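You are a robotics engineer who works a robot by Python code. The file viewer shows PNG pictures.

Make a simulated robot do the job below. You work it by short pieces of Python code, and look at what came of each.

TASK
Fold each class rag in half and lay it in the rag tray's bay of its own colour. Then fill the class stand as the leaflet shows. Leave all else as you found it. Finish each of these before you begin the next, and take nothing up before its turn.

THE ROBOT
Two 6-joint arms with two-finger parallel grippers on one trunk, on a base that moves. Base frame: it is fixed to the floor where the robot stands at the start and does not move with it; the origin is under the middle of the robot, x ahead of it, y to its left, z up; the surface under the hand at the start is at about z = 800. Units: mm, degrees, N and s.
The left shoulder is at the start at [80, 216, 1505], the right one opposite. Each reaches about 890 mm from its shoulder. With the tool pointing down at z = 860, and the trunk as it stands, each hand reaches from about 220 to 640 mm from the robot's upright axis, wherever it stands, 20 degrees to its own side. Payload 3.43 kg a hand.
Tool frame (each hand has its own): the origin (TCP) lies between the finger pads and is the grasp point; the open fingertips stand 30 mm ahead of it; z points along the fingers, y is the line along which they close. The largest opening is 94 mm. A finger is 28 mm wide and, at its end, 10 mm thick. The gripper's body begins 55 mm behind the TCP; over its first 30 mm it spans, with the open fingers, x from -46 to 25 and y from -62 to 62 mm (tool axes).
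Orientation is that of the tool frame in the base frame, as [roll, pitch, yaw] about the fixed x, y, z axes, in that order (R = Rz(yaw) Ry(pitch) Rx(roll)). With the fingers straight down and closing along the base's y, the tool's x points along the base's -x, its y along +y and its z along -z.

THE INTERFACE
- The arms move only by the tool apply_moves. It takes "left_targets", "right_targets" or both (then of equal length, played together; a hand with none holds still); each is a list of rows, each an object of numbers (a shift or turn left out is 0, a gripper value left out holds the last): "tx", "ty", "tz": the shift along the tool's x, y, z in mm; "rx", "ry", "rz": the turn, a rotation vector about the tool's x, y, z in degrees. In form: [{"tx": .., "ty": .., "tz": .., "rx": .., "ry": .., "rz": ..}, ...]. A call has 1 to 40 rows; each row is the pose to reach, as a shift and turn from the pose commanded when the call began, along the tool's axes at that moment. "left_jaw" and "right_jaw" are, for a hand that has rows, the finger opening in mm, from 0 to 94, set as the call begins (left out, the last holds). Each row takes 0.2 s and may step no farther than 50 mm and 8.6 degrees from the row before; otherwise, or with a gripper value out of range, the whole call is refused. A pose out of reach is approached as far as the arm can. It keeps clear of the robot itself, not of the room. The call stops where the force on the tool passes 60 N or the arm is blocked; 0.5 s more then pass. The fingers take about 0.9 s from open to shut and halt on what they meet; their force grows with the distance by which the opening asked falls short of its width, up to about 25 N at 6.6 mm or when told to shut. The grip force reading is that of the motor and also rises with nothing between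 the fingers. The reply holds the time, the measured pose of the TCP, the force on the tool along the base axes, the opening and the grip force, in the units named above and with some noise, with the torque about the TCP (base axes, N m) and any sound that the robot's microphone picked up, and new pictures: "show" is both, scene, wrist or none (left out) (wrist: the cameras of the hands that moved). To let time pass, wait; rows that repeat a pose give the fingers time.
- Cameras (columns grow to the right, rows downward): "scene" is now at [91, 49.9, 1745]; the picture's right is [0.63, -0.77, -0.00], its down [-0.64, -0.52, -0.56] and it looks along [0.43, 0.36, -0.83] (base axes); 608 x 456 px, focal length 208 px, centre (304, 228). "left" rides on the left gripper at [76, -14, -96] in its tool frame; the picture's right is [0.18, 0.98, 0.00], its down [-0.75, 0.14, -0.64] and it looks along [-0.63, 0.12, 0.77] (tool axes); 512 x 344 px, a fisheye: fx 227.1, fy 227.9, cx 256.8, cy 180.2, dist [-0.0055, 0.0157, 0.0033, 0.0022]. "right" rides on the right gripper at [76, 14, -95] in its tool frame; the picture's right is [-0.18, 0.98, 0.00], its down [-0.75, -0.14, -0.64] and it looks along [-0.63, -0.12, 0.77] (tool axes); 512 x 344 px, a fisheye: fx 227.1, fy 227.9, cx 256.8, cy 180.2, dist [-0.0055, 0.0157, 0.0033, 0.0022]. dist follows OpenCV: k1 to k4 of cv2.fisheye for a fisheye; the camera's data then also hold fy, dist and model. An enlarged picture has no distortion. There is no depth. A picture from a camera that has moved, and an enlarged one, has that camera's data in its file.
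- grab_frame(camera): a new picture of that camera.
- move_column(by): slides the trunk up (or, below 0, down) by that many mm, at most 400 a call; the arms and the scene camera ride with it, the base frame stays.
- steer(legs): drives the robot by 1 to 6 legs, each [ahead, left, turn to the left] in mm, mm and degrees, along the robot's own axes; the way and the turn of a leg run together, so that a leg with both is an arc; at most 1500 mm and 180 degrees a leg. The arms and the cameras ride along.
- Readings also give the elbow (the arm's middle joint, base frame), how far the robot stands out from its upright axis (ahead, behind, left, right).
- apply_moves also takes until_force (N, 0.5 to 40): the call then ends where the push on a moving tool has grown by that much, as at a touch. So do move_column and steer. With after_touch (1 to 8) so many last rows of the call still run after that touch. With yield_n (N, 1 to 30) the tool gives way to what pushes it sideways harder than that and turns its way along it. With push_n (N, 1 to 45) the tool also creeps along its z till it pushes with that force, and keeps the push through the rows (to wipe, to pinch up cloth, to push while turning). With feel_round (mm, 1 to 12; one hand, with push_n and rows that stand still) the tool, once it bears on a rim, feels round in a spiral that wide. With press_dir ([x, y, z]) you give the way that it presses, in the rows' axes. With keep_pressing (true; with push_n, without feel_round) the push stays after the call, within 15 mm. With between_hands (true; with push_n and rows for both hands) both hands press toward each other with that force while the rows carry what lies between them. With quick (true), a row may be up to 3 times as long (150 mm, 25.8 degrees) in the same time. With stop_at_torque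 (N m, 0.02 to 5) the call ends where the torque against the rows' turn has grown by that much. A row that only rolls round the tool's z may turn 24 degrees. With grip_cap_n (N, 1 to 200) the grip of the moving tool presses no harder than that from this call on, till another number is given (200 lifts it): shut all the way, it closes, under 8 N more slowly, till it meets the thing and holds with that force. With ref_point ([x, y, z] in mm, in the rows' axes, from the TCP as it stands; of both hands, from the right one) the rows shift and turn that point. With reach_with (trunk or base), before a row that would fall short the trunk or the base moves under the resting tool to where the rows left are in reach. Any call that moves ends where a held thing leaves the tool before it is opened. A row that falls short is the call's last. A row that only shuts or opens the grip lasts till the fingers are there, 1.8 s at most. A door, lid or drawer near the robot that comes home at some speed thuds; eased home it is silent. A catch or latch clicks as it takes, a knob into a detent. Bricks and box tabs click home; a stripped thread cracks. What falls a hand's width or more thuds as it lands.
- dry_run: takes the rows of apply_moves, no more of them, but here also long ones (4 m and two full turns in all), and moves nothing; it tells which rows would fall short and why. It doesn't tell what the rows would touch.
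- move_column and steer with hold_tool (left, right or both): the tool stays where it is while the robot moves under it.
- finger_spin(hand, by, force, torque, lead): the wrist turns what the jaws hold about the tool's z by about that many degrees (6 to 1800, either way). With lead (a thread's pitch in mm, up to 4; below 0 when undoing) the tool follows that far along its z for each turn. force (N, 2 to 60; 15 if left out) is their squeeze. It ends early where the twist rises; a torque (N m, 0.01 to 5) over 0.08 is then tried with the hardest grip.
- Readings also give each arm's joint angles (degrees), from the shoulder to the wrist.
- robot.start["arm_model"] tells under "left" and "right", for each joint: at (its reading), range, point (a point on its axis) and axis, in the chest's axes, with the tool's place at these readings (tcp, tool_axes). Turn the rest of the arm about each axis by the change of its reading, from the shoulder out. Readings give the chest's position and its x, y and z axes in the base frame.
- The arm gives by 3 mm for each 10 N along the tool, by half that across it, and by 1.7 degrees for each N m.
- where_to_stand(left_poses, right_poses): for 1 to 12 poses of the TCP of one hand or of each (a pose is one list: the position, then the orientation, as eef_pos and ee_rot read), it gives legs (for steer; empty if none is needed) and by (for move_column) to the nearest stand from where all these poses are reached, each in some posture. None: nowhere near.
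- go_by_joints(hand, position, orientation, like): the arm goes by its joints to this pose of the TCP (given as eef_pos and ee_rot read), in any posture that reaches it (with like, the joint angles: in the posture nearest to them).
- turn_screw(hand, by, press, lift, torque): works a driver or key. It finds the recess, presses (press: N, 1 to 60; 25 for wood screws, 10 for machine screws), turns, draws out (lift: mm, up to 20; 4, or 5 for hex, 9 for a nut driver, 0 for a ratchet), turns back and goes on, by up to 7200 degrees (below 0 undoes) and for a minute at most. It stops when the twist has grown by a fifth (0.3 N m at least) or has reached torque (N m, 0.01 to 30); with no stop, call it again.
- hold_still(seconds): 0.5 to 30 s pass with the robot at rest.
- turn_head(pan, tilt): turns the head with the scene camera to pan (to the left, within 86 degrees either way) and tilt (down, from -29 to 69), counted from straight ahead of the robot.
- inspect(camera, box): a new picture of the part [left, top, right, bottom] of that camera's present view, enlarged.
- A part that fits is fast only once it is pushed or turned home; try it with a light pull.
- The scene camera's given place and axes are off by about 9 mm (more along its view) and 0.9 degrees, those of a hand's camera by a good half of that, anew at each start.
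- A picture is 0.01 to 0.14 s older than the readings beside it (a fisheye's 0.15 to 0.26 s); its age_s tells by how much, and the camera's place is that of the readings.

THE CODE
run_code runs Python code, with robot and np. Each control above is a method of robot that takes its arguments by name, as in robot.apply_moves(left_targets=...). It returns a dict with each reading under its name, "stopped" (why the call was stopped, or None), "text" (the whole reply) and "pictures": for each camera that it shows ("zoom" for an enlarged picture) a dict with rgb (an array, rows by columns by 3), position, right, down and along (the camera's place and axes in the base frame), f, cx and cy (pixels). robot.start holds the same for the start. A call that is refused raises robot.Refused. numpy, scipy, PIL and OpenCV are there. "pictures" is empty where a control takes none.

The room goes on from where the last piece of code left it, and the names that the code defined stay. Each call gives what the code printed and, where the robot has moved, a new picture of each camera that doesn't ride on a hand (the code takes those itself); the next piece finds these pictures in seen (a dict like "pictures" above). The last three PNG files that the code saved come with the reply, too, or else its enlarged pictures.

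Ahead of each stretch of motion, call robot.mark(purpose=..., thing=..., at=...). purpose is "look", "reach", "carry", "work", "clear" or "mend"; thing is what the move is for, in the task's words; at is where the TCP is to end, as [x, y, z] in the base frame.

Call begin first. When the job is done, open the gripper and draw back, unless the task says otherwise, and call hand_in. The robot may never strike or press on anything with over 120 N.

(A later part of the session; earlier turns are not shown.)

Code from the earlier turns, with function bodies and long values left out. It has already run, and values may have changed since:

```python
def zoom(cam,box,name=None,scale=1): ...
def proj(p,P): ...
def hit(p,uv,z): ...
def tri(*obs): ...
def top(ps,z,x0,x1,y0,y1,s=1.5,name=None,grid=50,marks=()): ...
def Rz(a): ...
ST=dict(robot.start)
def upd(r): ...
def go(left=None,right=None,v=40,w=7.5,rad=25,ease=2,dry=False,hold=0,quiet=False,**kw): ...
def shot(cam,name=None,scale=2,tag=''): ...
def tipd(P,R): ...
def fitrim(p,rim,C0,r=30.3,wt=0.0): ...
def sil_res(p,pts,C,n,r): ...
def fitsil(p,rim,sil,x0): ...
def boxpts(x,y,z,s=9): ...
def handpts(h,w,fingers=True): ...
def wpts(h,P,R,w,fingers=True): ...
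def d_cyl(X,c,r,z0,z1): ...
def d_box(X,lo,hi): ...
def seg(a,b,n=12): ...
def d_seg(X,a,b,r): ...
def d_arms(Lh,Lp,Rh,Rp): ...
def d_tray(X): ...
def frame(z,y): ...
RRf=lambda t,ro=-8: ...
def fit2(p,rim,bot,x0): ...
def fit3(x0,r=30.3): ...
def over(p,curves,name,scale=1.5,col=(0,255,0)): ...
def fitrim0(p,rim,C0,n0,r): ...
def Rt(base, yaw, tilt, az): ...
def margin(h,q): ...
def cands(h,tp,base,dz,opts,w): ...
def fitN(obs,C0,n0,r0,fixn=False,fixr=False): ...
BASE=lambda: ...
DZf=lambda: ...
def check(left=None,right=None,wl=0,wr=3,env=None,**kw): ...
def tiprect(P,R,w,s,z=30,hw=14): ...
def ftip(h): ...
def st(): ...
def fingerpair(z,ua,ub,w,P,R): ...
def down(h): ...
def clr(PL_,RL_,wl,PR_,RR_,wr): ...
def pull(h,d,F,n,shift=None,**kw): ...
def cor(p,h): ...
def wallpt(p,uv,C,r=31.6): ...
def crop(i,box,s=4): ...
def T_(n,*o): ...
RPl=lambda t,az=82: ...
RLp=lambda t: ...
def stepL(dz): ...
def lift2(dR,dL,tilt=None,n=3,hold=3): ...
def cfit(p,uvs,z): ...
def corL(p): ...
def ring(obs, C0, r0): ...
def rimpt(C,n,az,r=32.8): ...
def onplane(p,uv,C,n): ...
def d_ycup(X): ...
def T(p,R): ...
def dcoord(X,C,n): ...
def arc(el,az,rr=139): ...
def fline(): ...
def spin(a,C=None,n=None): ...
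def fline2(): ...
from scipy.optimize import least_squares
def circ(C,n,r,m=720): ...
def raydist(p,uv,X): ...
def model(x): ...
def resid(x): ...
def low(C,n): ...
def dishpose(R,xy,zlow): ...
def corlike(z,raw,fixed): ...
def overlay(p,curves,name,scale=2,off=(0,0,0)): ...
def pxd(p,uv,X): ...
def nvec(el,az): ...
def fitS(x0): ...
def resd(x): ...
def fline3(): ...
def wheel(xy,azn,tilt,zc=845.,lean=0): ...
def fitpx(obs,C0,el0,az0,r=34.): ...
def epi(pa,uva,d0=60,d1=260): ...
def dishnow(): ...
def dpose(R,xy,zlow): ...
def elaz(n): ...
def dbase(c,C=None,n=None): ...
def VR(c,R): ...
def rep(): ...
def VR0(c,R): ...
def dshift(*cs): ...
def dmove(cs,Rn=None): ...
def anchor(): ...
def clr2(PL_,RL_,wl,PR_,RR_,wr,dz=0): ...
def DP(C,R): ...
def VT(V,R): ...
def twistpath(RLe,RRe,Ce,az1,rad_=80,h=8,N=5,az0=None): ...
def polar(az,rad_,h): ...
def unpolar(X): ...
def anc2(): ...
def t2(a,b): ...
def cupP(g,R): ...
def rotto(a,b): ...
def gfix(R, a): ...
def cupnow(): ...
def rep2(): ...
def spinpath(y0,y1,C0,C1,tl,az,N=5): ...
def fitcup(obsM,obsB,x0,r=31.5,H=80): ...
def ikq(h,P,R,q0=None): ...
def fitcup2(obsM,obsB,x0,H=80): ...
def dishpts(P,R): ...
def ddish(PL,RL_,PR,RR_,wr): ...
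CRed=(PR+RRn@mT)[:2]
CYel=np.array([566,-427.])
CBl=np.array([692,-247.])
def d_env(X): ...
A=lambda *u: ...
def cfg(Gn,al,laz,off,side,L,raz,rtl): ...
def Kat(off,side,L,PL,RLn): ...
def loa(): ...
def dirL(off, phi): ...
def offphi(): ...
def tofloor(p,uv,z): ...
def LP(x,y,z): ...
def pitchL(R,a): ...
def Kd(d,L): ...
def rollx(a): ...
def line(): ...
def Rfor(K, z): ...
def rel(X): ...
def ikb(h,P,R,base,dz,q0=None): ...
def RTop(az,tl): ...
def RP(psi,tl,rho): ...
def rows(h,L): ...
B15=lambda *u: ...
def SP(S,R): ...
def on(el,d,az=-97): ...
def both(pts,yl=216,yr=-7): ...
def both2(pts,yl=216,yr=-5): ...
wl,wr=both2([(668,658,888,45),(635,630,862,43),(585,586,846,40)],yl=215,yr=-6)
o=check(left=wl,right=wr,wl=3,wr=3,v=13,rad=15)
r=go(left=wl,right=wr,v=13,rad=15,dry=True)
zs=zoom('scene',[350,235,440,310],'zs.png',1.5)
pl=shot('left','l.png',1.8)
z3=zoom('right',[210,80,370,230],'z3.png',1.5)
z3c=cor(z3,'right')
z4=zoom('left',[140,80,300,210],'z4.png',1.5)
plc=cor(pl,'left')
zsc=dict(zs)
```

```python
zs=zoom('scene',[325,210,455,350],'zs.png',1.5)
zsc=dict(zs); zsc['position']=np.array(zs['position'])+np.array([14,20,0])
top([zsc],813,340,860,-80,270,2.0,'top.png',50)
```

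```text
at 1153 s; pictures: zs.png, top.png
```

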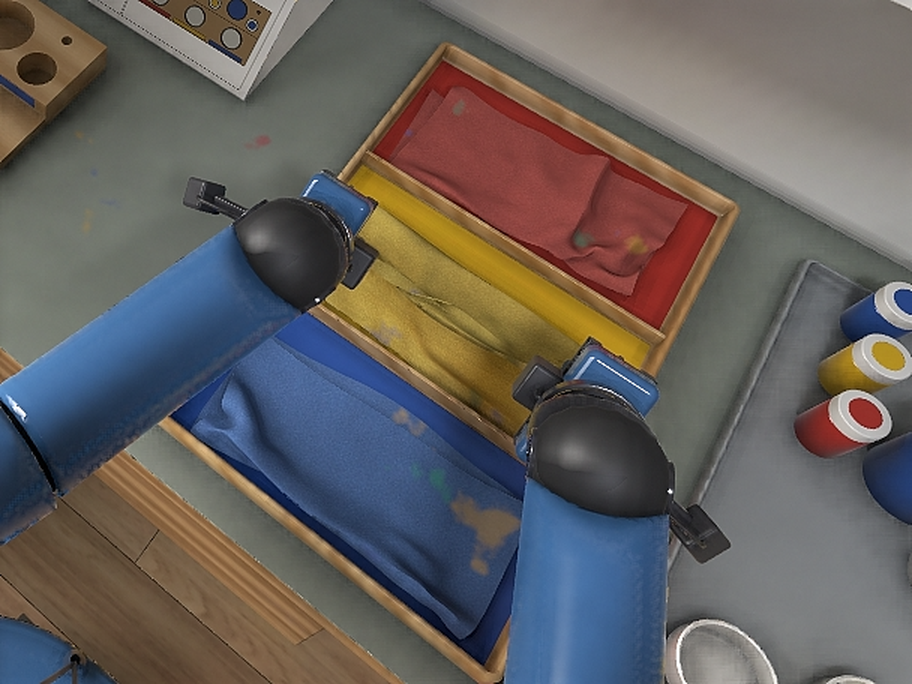

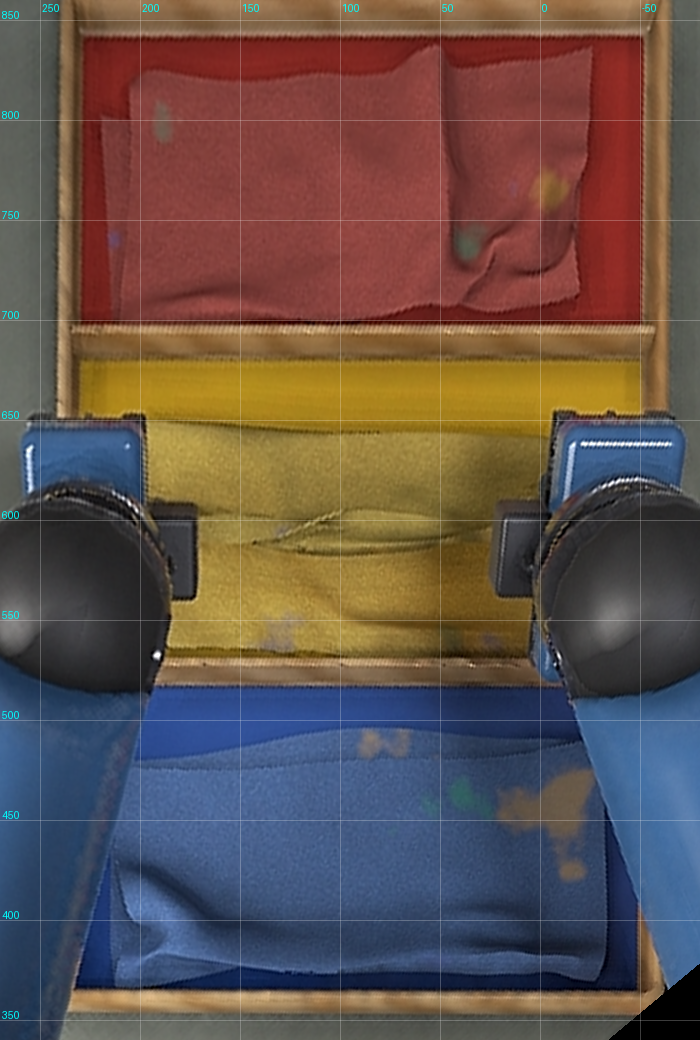

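```python
wl,wr=both2([(579,576,829,38)],yl=214,yr=-12)
robot.mark(purpose='work',thing='yellow rag',at=[float(x) for x in wl[-1][0]])
go(left=wl,right=wr,v=8,quiet=True); st()
wl,wr=both2([(578,575,831,38),(570,567,840,38)],yl=216,yr=-15)
wl2,wr2=both2([(560,557,852,38),(535,532,890,38)],yl=232,yr=-32)
robot.mark(purpose='clear',thing='yellow rag',at=[float(x) for x in wl2[-1][0]])
go(left=[wl[0]],right=[wr[0]],hold=2,left_jaw=18,right_jaw=18,quiet=True); st()
go(left=[wl[1]]+wl2,right=[wr[1]]+wr2,v=10,rad=6,quiet=True); st()
zs=zoom('scene',[350,235,440,310],'zs.png',1.5)
pl=shot('left','l.png',1.8);pr=shot('right','r.png',1.8)
```

```text
t 1153.7 None | L tip [579.1 215.6 828.4] F [-0.2, -0.9, -0.7] w 2.3 | R tip [576.7 -12.  829.2] F [0.1, 1.0, 0.2] w 2.7
t 1154.4 None | L tip [577.8 216.7 830.5] F [0.2, -1.0, -0.6] w 17.7 | R tip [576.  -15.1 832.4] F [1.0, -0.5, -0.3] w 17.9
t 1156.7 None | L tip [533.9 229.7 890.5] F [-0.1, 0.5, -0.1] w 17.7 | R tip [528.8 -30.2 888.7] F [0.4, 0.1, 1.1] w 17.9
at 1157 s; pictures: scene, zs.png, l.png, r.png
```

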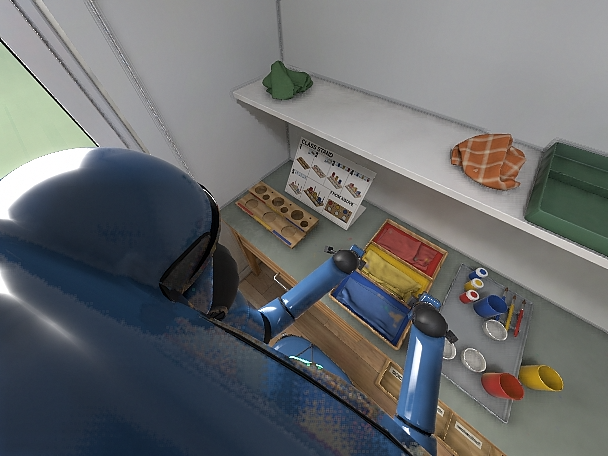

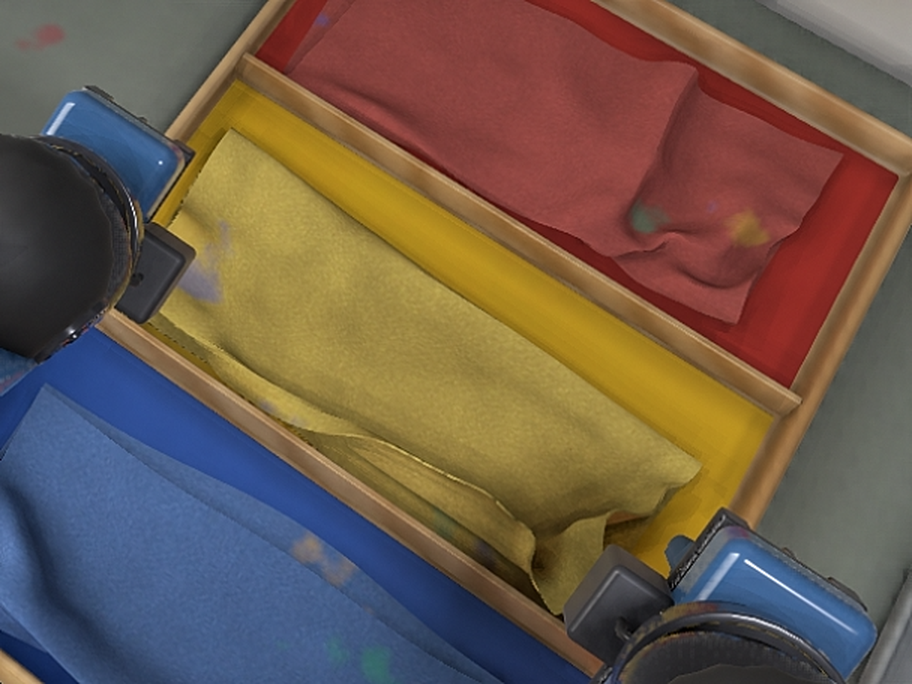

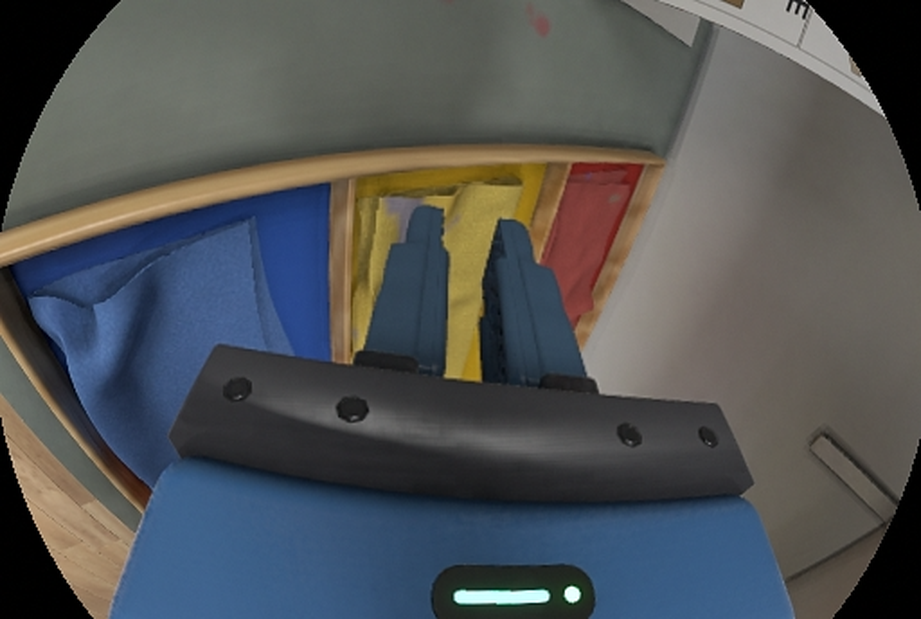

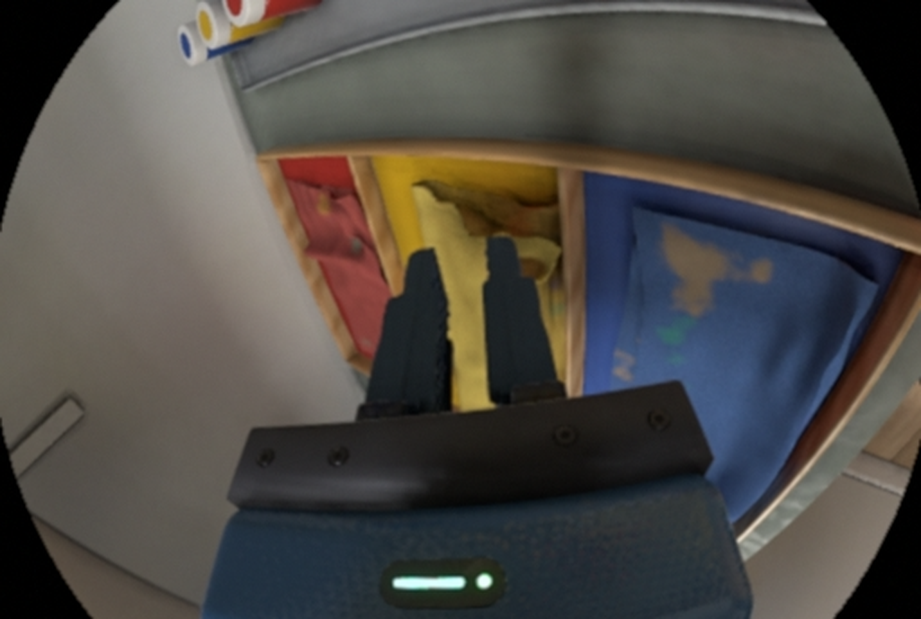

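```python
zs=zoom('scene',[358,243,432,310],'zs.png',1.5)
zsc=dict(zs); zsc['position']=np.array(zs['position'])+np.array([14,20,0])
top([zsc],816,500,700,-60,250,3.2,'top.png',25)
zr=zoom('right',[220,85,330,195],'zr.png',1.5); zrc=cor(zr,'right')
```

```text
at 1157 s; pictures: zs.png, top.png, zr.png
```

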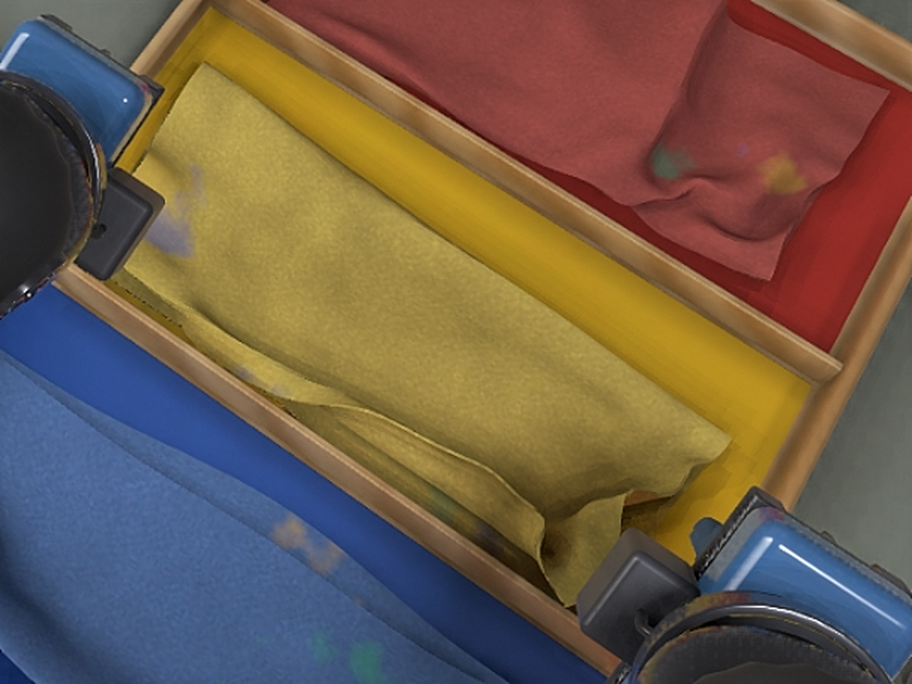

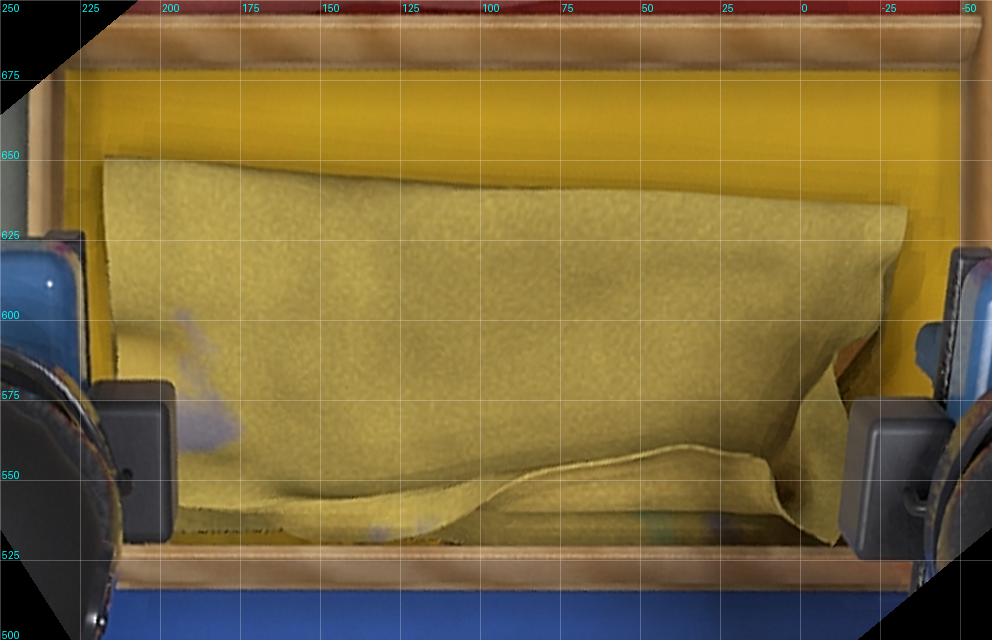

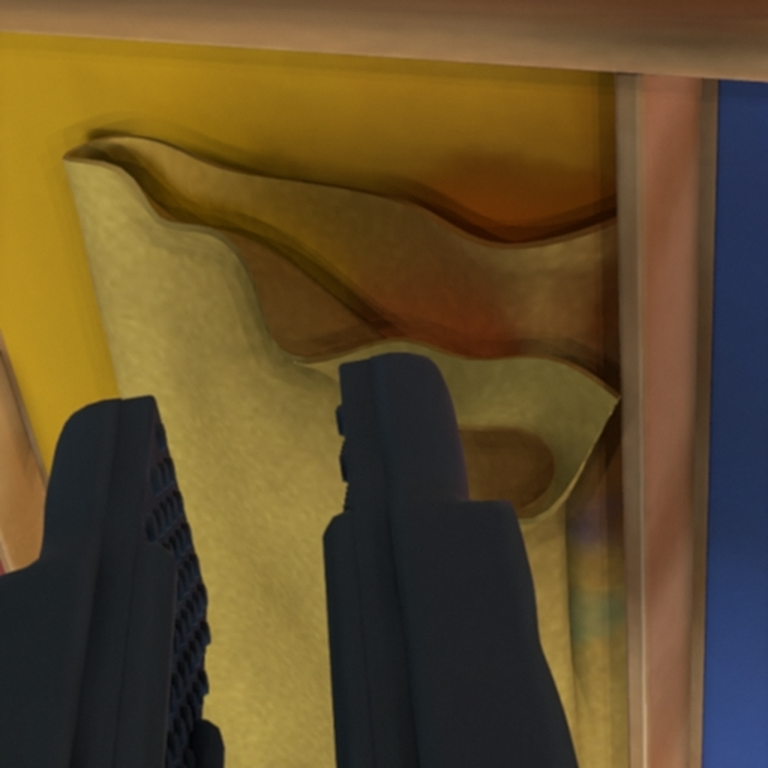

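```python
print('corner D',tri((zrc,B15(620,400)),(zsc,B15(567,606))))
print('side kink',tri((zrc,B15(303,360)),(zsc,B15(625,495))))
print('edge kink',tri((zrc,B15(530,520)),(zsc,B15(545,518))))
print('fold end',tri((zrc,B15(65,157)),(zsc,B15(731,437))))
zl=zoom('left',[170,85,300,215],'zl.png',1.5); zlc=cor(zl,'left')
z2=zoom('scene',[380,275,420,307],'z2.png',1.5)
```

```text
corner D (array([523.9,  -8.4, 826.3]), [1.0578038940209997, 1.0578038940211048])
side kink (array([576.4,  -6.6, 829.5]), [1.517162079874928, 1.5171620798748222])
edge kink (array([542.7,  14.1, 830. ]), [5.880211380930478, 5.880211380930285])
fold end (array([630.6, -30.6, 820.1]), [2.4532482364926347, 2.453248236492681])
at 1157 s; pictures: zl.png, z2.png
```

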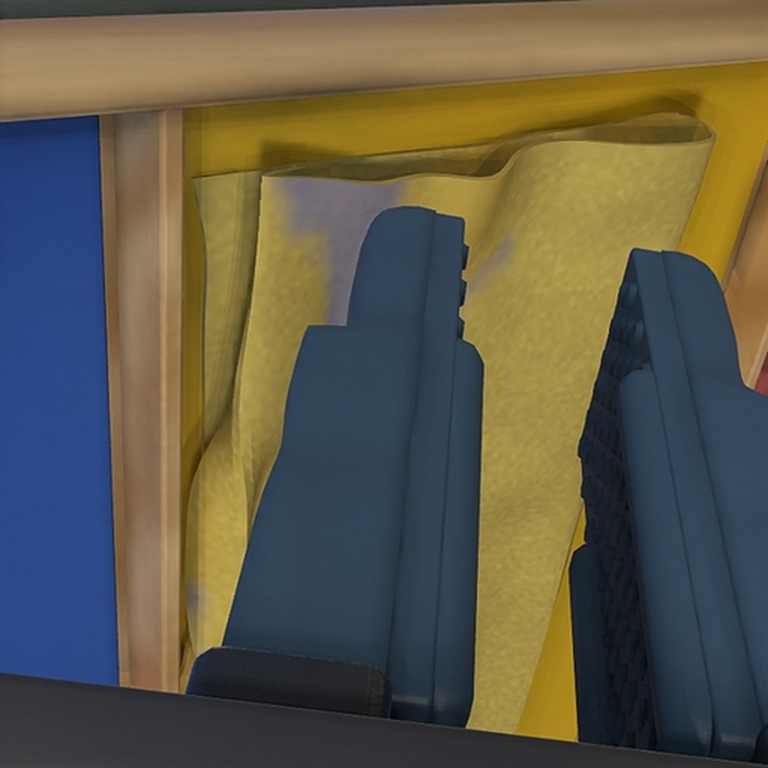

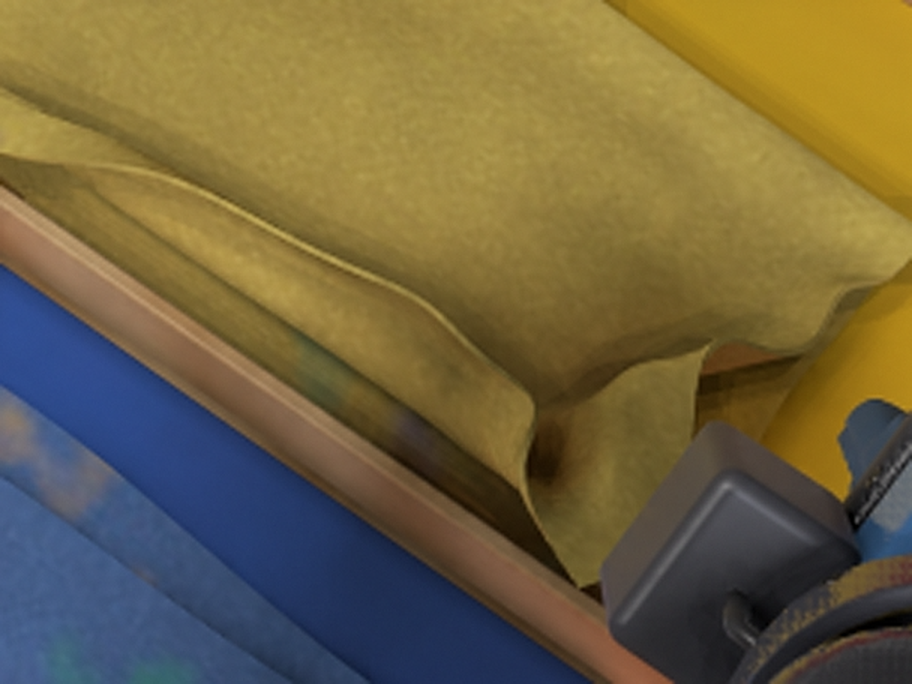

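```python
print(ST['arm_model']['left'])
z1=zoom('scene',[280,130,385,235],'z1.png',2)
z2=zoom('scene',[230,175,325,255],'z2.png',1.5)
z3=zoom('scene',[420,260,570,410],'z3.png',2)
```

```text
{'at': [32.74, 4.13, 0.0, 109.66, -0.02, -113.79, -32.76], 'range': [[-107.0, 107.0], [-66.0, 124.0], [0.0, 0.0], [2.0, 147.0], [-164.0, 164.0], [-115.0, 115.0], [-172.0, 172.0]], 'point': [[79.7, 215.5, 102.1], [79.7, 215.5, 0.2], [86.3, 219.7, -108.2], [132.8, 249.6, -358.6], [223.6, 308.0, -351.4], [389.8, 414.8, -264.3], [389.8, 414.8, -334.3]], 'axis': [[-0.0002, -0.0001, 1.0], [0.5408, -0.8412, 0.0], [0.0, 0.0, 0.0], [0.5408, -0.8412, 0.0], [-0.7696, -0.4948, -0.4036], [0.5409, -0.8411, -0.0002], [-0.0001, -0.0003, 1.0]], 'slides': [False, False, False, False, False, False, False], 'tcp': [389.8, 414.9, -469.3], 'tool_axes': [[-1.0, 0.0002, -0.0001], [0.0002, 1.0, 0.0003], [0.0001, 0.0003, -1.0]]}
at 1157 s; pictures: z1.png, z2.png, z3.png
```

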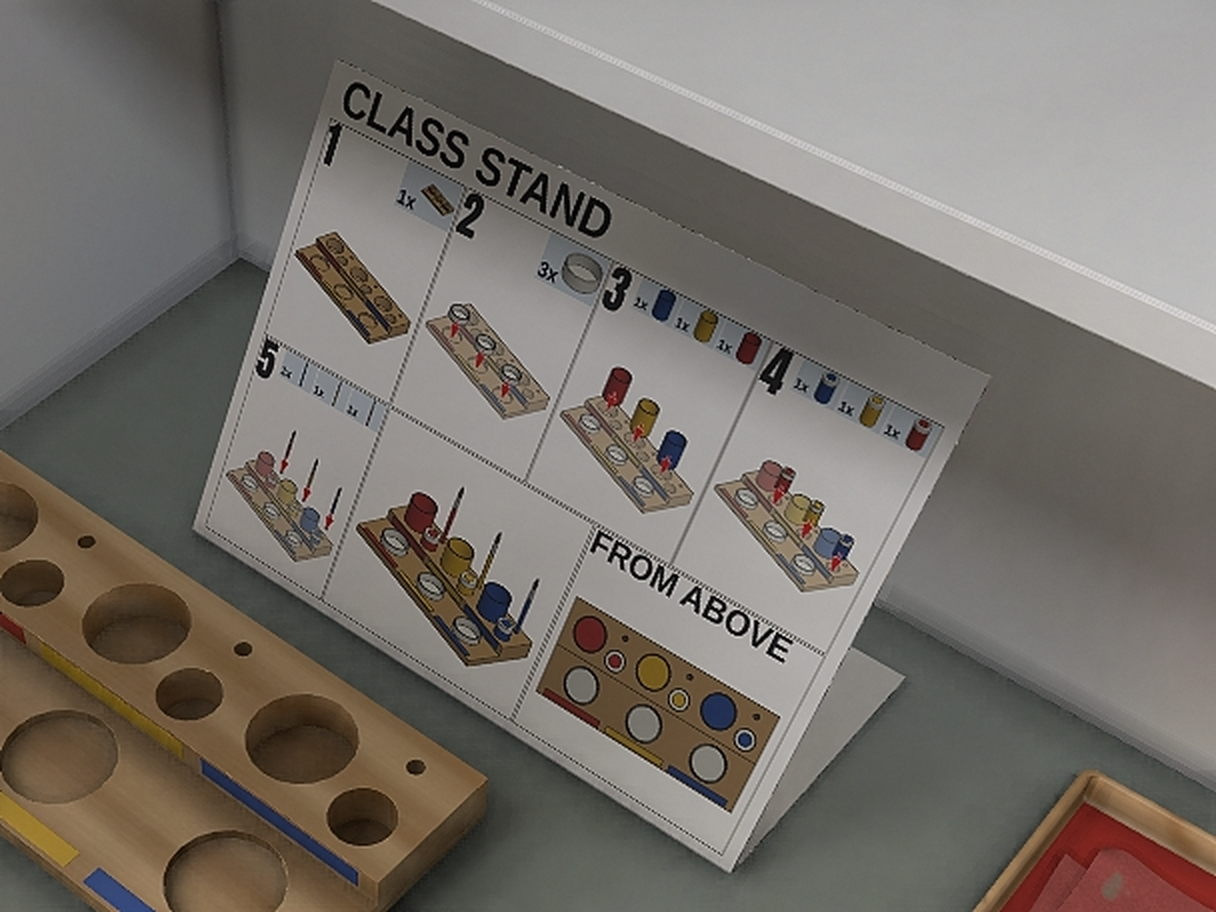

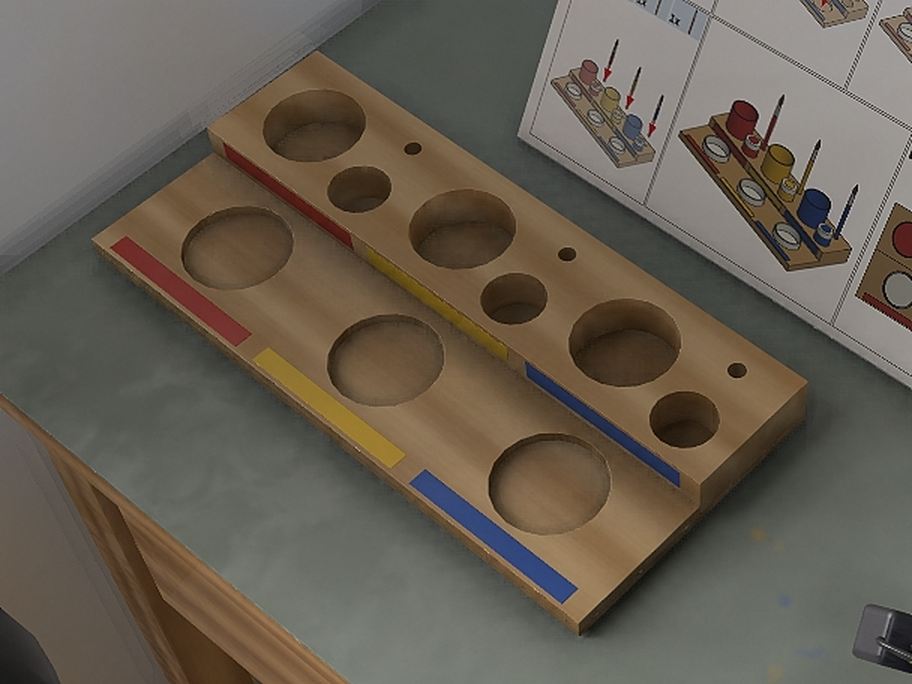

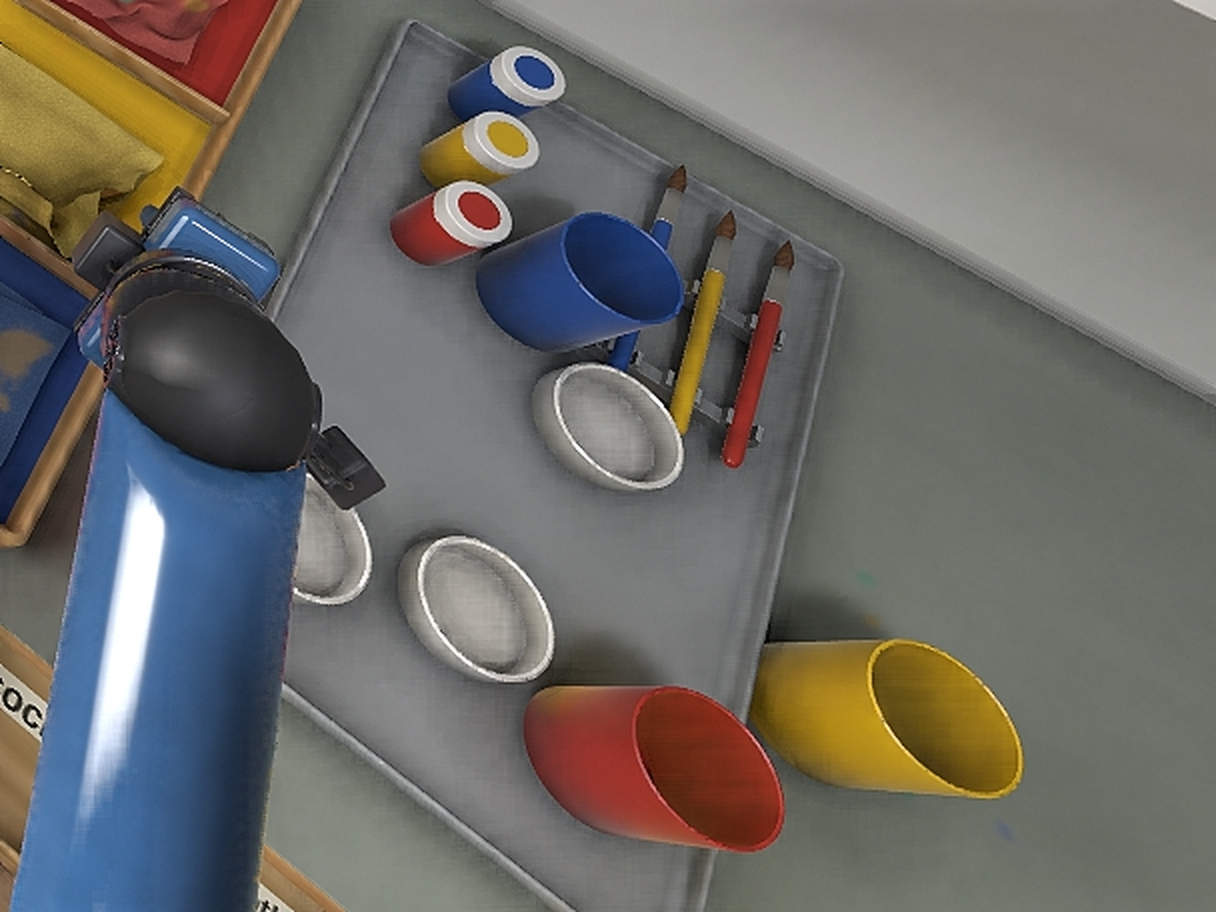

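```python
z1=zoom('scene',[298,180,330,212],'z1.png',2)
z2=zoom('scene',[325,158,375,203],'z2.png',2)
z3=zoom('scene',[322,192,356,226],'z3.png',2)
```

```text
at 1157 s; pictures: z1.png, z2.png, z3.png
```

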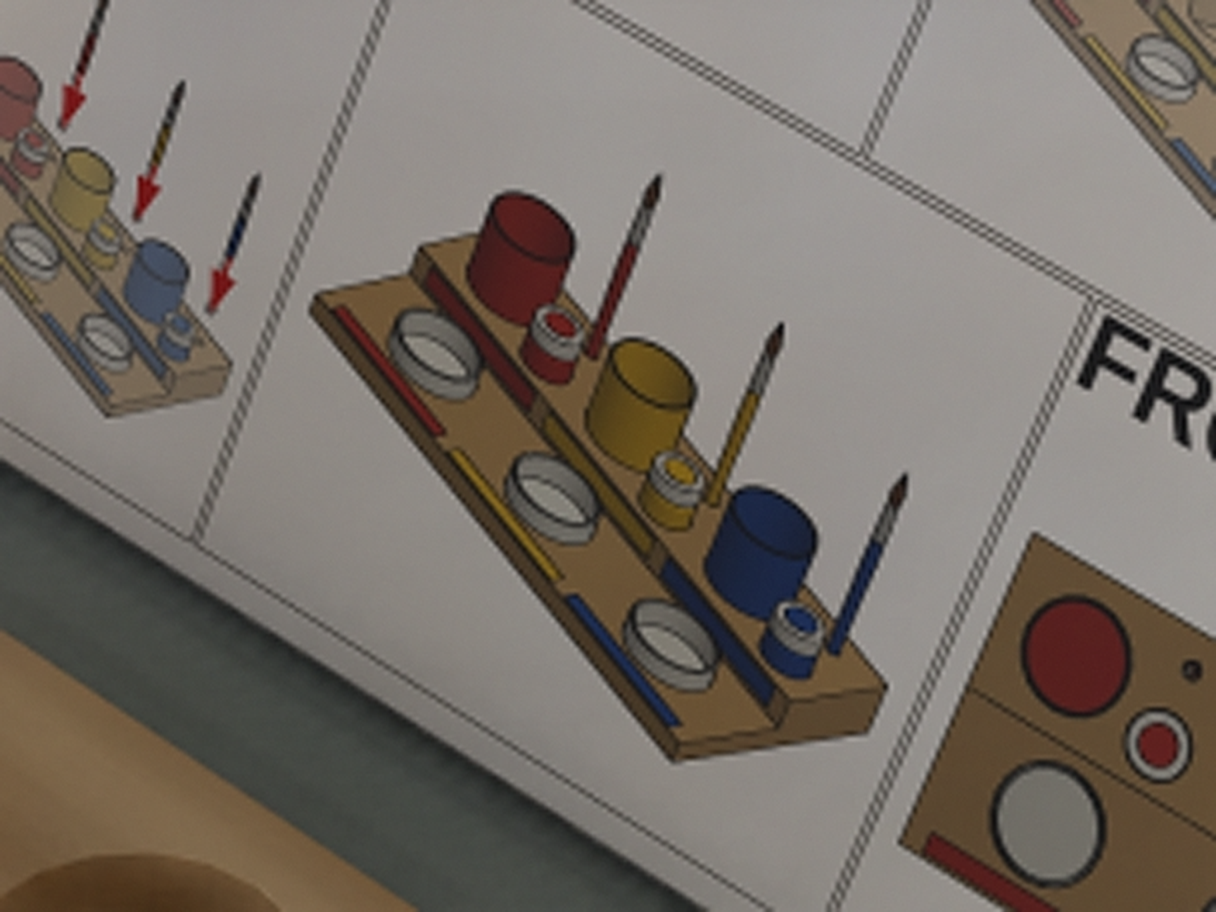

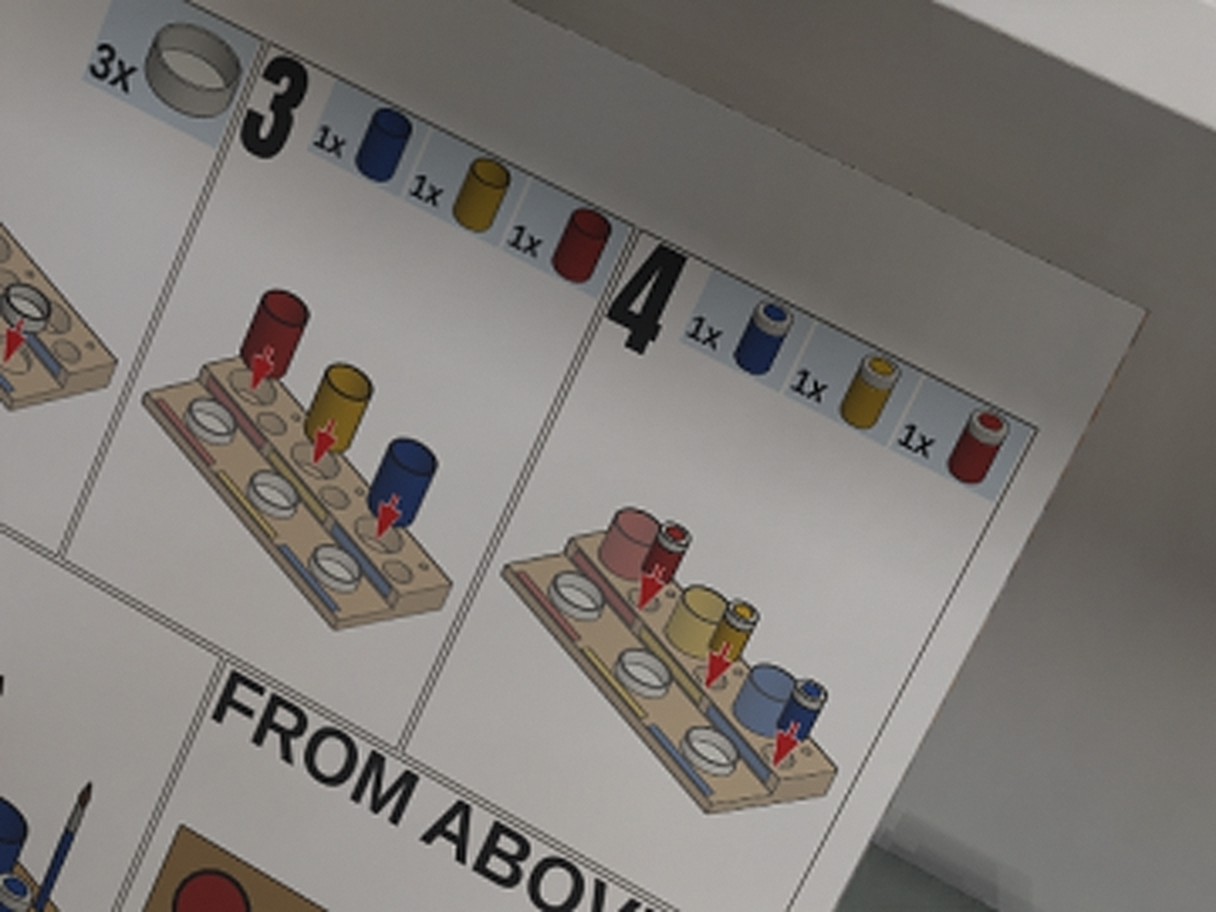

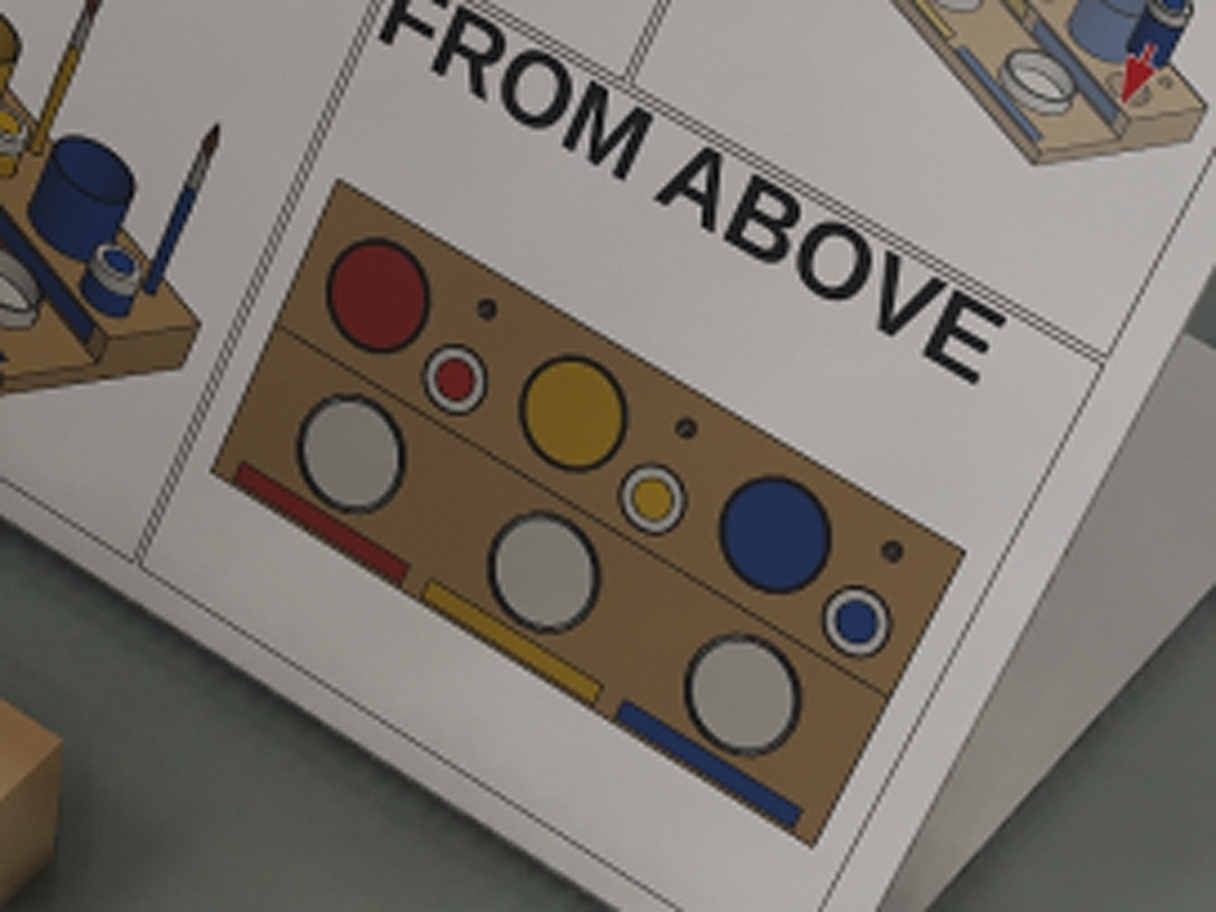

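```python
def drive(x,y,h=0.,**kw):
    bx,by,bh=ST['robot x, y, heading']
    d=Rz(bh).T@np.array([x-bx,y-by,0.])
    r=upd(robot.steer(legs=[[float(d[0]),float(d[1]),float(h-bh)]],**kw))
    print('base',ST['robot x, y, heading'],'chest',ST['chest position'],'stopped',r['stopped'],'t',ST['time_s'],'stands out',ST['stands out']); return r
print(CBl,CYel,CRed)
_d_env_old=d_env
def d_env(X):
    return min(_d_env_old(X),d_box(X,(415,490,800),(525,915,818)),d_box(X,(522,490,800),(635,915,846)),d_box(X,(660,340,800),(800,765,1120)),925-X[:,1].max(),895-X[:,0].max())
robot.mark(purpose='reach',thing='dish',at=[622.,-293.,895.])
r=drive(40,0,0)
print(r['text'][:400])
```

```text
[ 692. -247.] [ 566. -427.] [ 471.4 -338.3]
base [45.3, 0.9, 0.2] chest [40.2, -3.9, 1422.8] stopped None t 1158.5 stands out [552.0, 375.0, 315.0, 320.0]
time_s: 1158.5
left_eef_pos: [557.4, 135.7, 915.0]
left_ee_rot: [142.1, -0.1, 89.5]
left_wrist_force: [0.0, 0.6, 0.3]
left_ft_torque: [0.01, 0.0, -0.03]
left_gripper_width: 17.7
left_grip_force: 0.1
left_joint angles: [-13.6, -5.6, 0.0, 105.5, -9.0, -62.9, -75.5]
left_elbow: [118.9, 212.6, 1056.9]
right_eef_pos: [551.3, -126.2, 911.7]
right_ee_rot: [-141.8, -0.1, -90.4]
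right_wrist_force: [-0.9, 1
at 1158 s; pictures: scene
```

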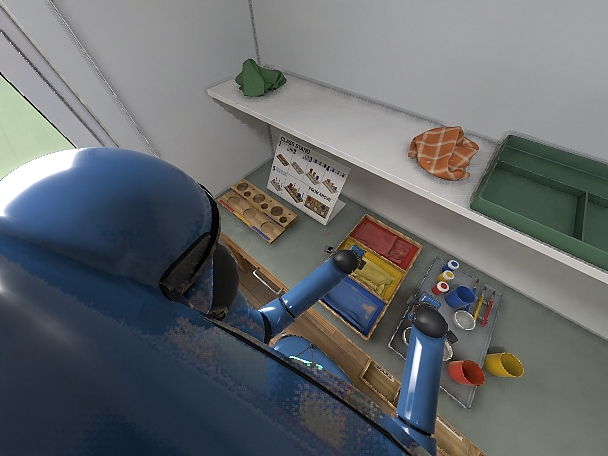

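```python
R1=RP(10,10,0); R3=RP(-30,6,0)
wr=[T((580,-235,925),RP(4,22,-45)),T((622,-293,868),R1)]
wl=[T((510,70,925),RP(-12,22,45)),T((450,-10,915),R3)]
o=check(left=wl,right=wr,wl=86,wr=86,v=35,rad=40)
assert o[:,3:].min()>-1 and o[:,2].min()>15 and o[:,:2].min()>10
r=go(left=wl,right=wr,v=35,rad=40,dry=True); assert 'every row' in r['text']
robot.mark(purpose='reach',thing='dish',at=[float(x) for x in wr[-1][0]])
go(left=wl,right=wr,v=35,rad=40,left_jaw=86,right_jaw=86,grip_cap_n=12)
pr=shot('right','r.png',1.8)
zr=zoom('right',[170,40,350,220],'zr.png',1.5); zrc=cor(zr,'right')
top([zrc],826,580,720,-360,-220,5,'top.png',10)
```

```text
rows 14 min envL,envR,arms,-ikL,-ikR [ 35.  32. 162.  -0.  -0.] at [ 0 13 13  6  4]
dry 14 rows: every row is in reach
t 1162.4 stopped: None chest [  38.9   -2.1 1422.6]
  left [447.1  -6.8 946.4] [-179.9    6.   149.9] F [0.1 0.5 0.6] w 86.4 g 0.0 q [ -34.    5.  107.   -0. -106.    4.]
  right [ 616.  -294.4  898.3] [-179.9   10.  -169.7] F [-0.4  0.   0.5] w 85.6 g 0.1 q [ 10.  18.  80.   3. -89. -20.]
  > left joints allow a turn about the tool's z of: [170.0, -160.0]
  > right joints allow a turn about the tool's z of: [190.0, -150.0]
at 1162 s; pictures: scene, r.png, zr.png, top.png
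```

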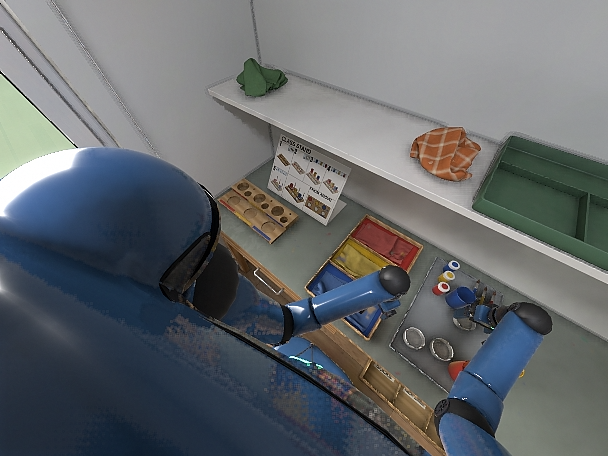

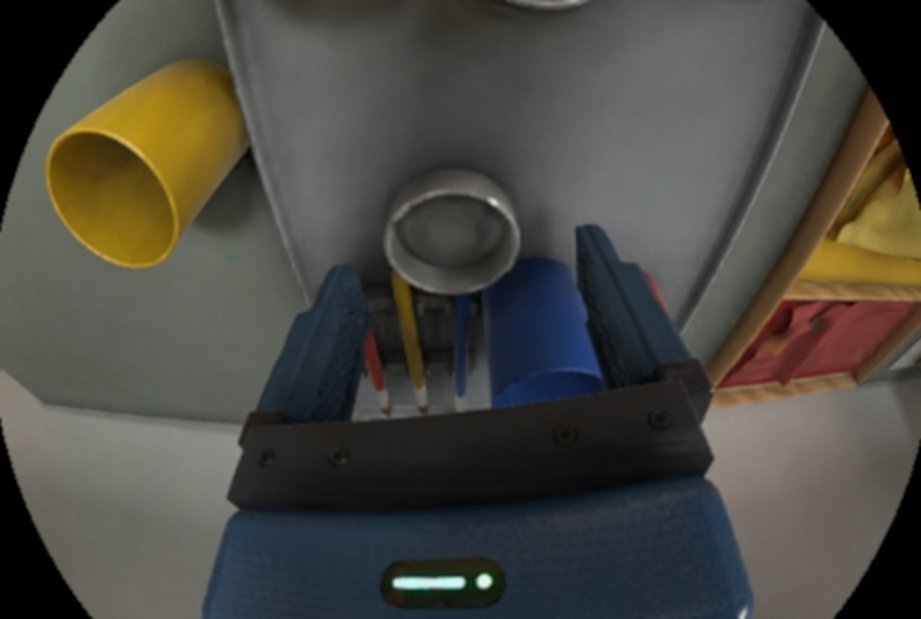

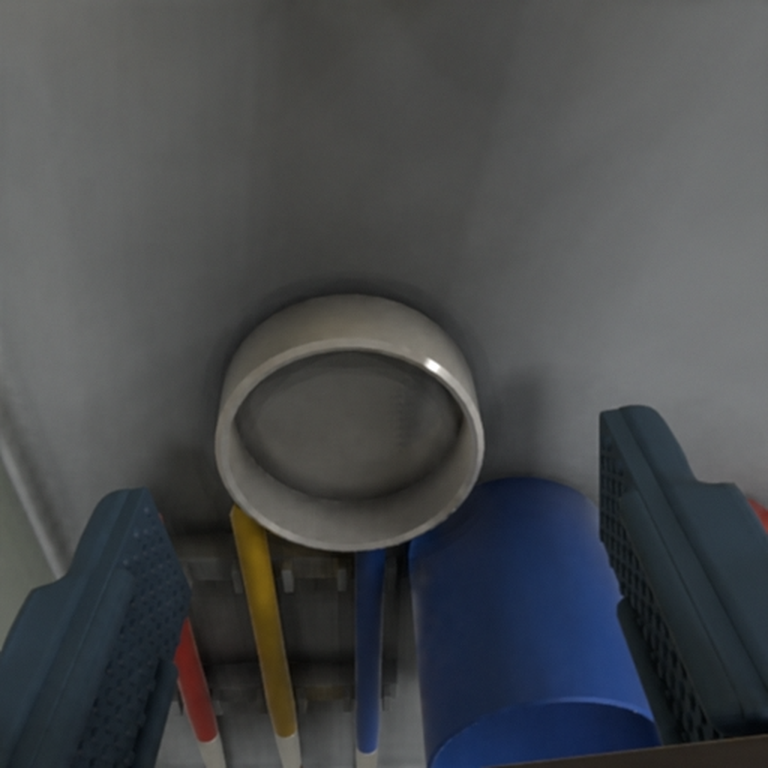

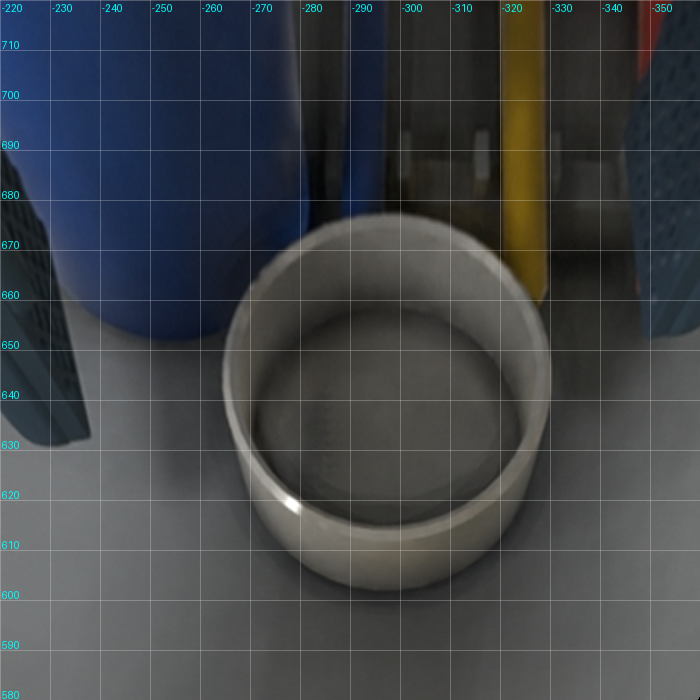

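```python
from scipy.ndimage import map_coordinates, gaussian_filter1d
def samp(p,X):
    uv=proj(p,X)-0.5; im=p['rgb'].astype(float)
    return np.stack([map_coordinates(im[...,c],[uv[...,1],uv[...,0]],order=1,mode='nearest') for c in range(3)],-1),(uv[...,0]>1)&(uv[...,0]<im.shape[1]-2)&(uv[...,1]>1)&(uv[...,1]<im.shape[0]-2)
def ring(p,C,z,r,angs=((0,360),),s=3.,pol=0,fixr=False,ch=None,show=True):
    """pol=+1: brighter outside, -1: brighter inside, 0: any. angles in base frame from +x"""
    C=np.array(C[:2],float); a=np.radians(np.concatenate([np.arange(a0,a1,3.) for a0,a1 in angs])); U=np.c_[np.cos(a),np.sin(a)]
    for it,ss in enumerate((s,min(s,1.8),min(s,1.2))):
        t=np.arange(-ss-1,ss+1.01,.1)
        X=np.concatenate([C+(r+t)[None,:,None]*U[:,None,:],np.full((len(a),len(t),1),z)],-1)
        V,ok=samp(p,X); G=gaussian_filter1d(V,3,axis=1,order=1)
        if ch is not None: g=G@np.array(ch,float); g=np.abs(g) if pol==0 else g*pol
        else: g=np.linalg.norm(G,axis=2) if pol==0 else G.sum(2)*pol
        g=g[:,10:-10]; k=g.argmax(1); m=ok.all(1)&(g.max(1)>0.25*np.median(g.max(1)))
        Q=(C+(r+t[10:-10][k])[:,None]*U)[m]
        f=(lambda x:np.linalg.norm(Q-x[:2],axis=1)-(r if fixr else x[2]))
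        o=least_squares(f,np.r_[C,r],loss='cauchy',f_scale=.3); C=o.x[:2]; r=r if fixr else o.x[2]
    e=np.abs(o.fun)
    if show: print('ring z',z,'C',C.round(2),'r',round(r,2),'n',len(Q),'med',np.median(e).round(2),'inl',(e<.5).mean().round(2))
    return np.r_[C,r]
print(ST['robot x, y, heading'])
for z in (823,826): ring(zrc,(644.7,-297.3),z,32.7,((-100,100),),pol=-1); ring(zrc,(644.7,-297.3),z,30.3,((95,265),),pol=1)
ring(zrc,(644.7,-297.3),805,32.,((130,230),),pol=-1,s=4)
print('brush end',hit(zrc,B15(238,510),818),hit(zrc,B15(162,517),818),'cup foot',hit(zrc,B15(525,478),805))
print(cfit(zrc,[B15(432,762),B15(470,720),B15(520,700),B15(570,697),B15(620,707),B15(655,730)],885))
```

```text
[41.4, -2.8, -0.1]
ring z 823 C [ 646.7 -297.4] r 33.55 n 67 med 0.1 inl 1.0
ring z 823 C [ 647.5 -296.7] r 31.28 n 55 med 0.09 inl 0.93
ring z 826 C [ 644.3 -297.4] r 32.9 n 67 med 0.1 inl 1.0
ring z 826 C [ 645.  -296.7] r 30.63 n 56 med 0.1 inl 0.91
ring z 805 C [ 646.1 -297.4] r 32.95 n 34 med 0.1 inl 0.94
brush end [ 668.1 -328.7  818. ] [ 670.  -349.9  818. ] cup foot [ 670.3 -247.1  805. ]
(array([ 690.5, -252.7]), np.float64(26.8), np.float64(0.8))
at 1162 s; pictures: none, as the robot has not moved
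```

```python
R1=RP(4,10,0)
wr=[T((637,-297.2,838),R1),T((642,-297.2,815),R1)]
o=check(right=wr,wl=86,wr=78,v=14,rad=8)
assert o[:,3:].min()>-1 and o[:,2].min()>15
robot.mark(purpose='reach',thing='dish',at=[float(x) for x in wr[-1][0]])
go(right=wr,v=14,rad=8,right_jaw=78,until_force=4,quiet=True); st()
assert ST['stopped'] is None
upd(robot.apply_moves(right_targets=[{'tz':0}],right_jaw=0,grip_cap_n=12)); st(); print(ST['right_grip_force'])
zr=zoom('right',[160,60,360,240],'zr.png',1.5); zrc=cor(zr,'right')
pl=shot('left','l.png',1.8)
```

```text
rows 7 min envL,envR,arms,-ikL,-ikR [ 89.   1. 158.  -0.  -0.] at [0 6 6 0 6]
t 1165.4 None | L tip [449.8  -8.4 916.7] F [0.0, -0.4, -0.3] w 86.4 | R tip [ 643.4 -297.8  815.7] F [0.9, 0.2, 0.0] w 77.6
t 1167.1 None | L tip [449.9  -8.4 916.6] F [0.1, 0.2, 0.3] w 86.4 | R tip [ 643.7 -297.9  815.7] F [0.1, 0.0, -0.1] w 67.1
12.5
at 1167 s; pictures: scene, zr.png, l.png
```

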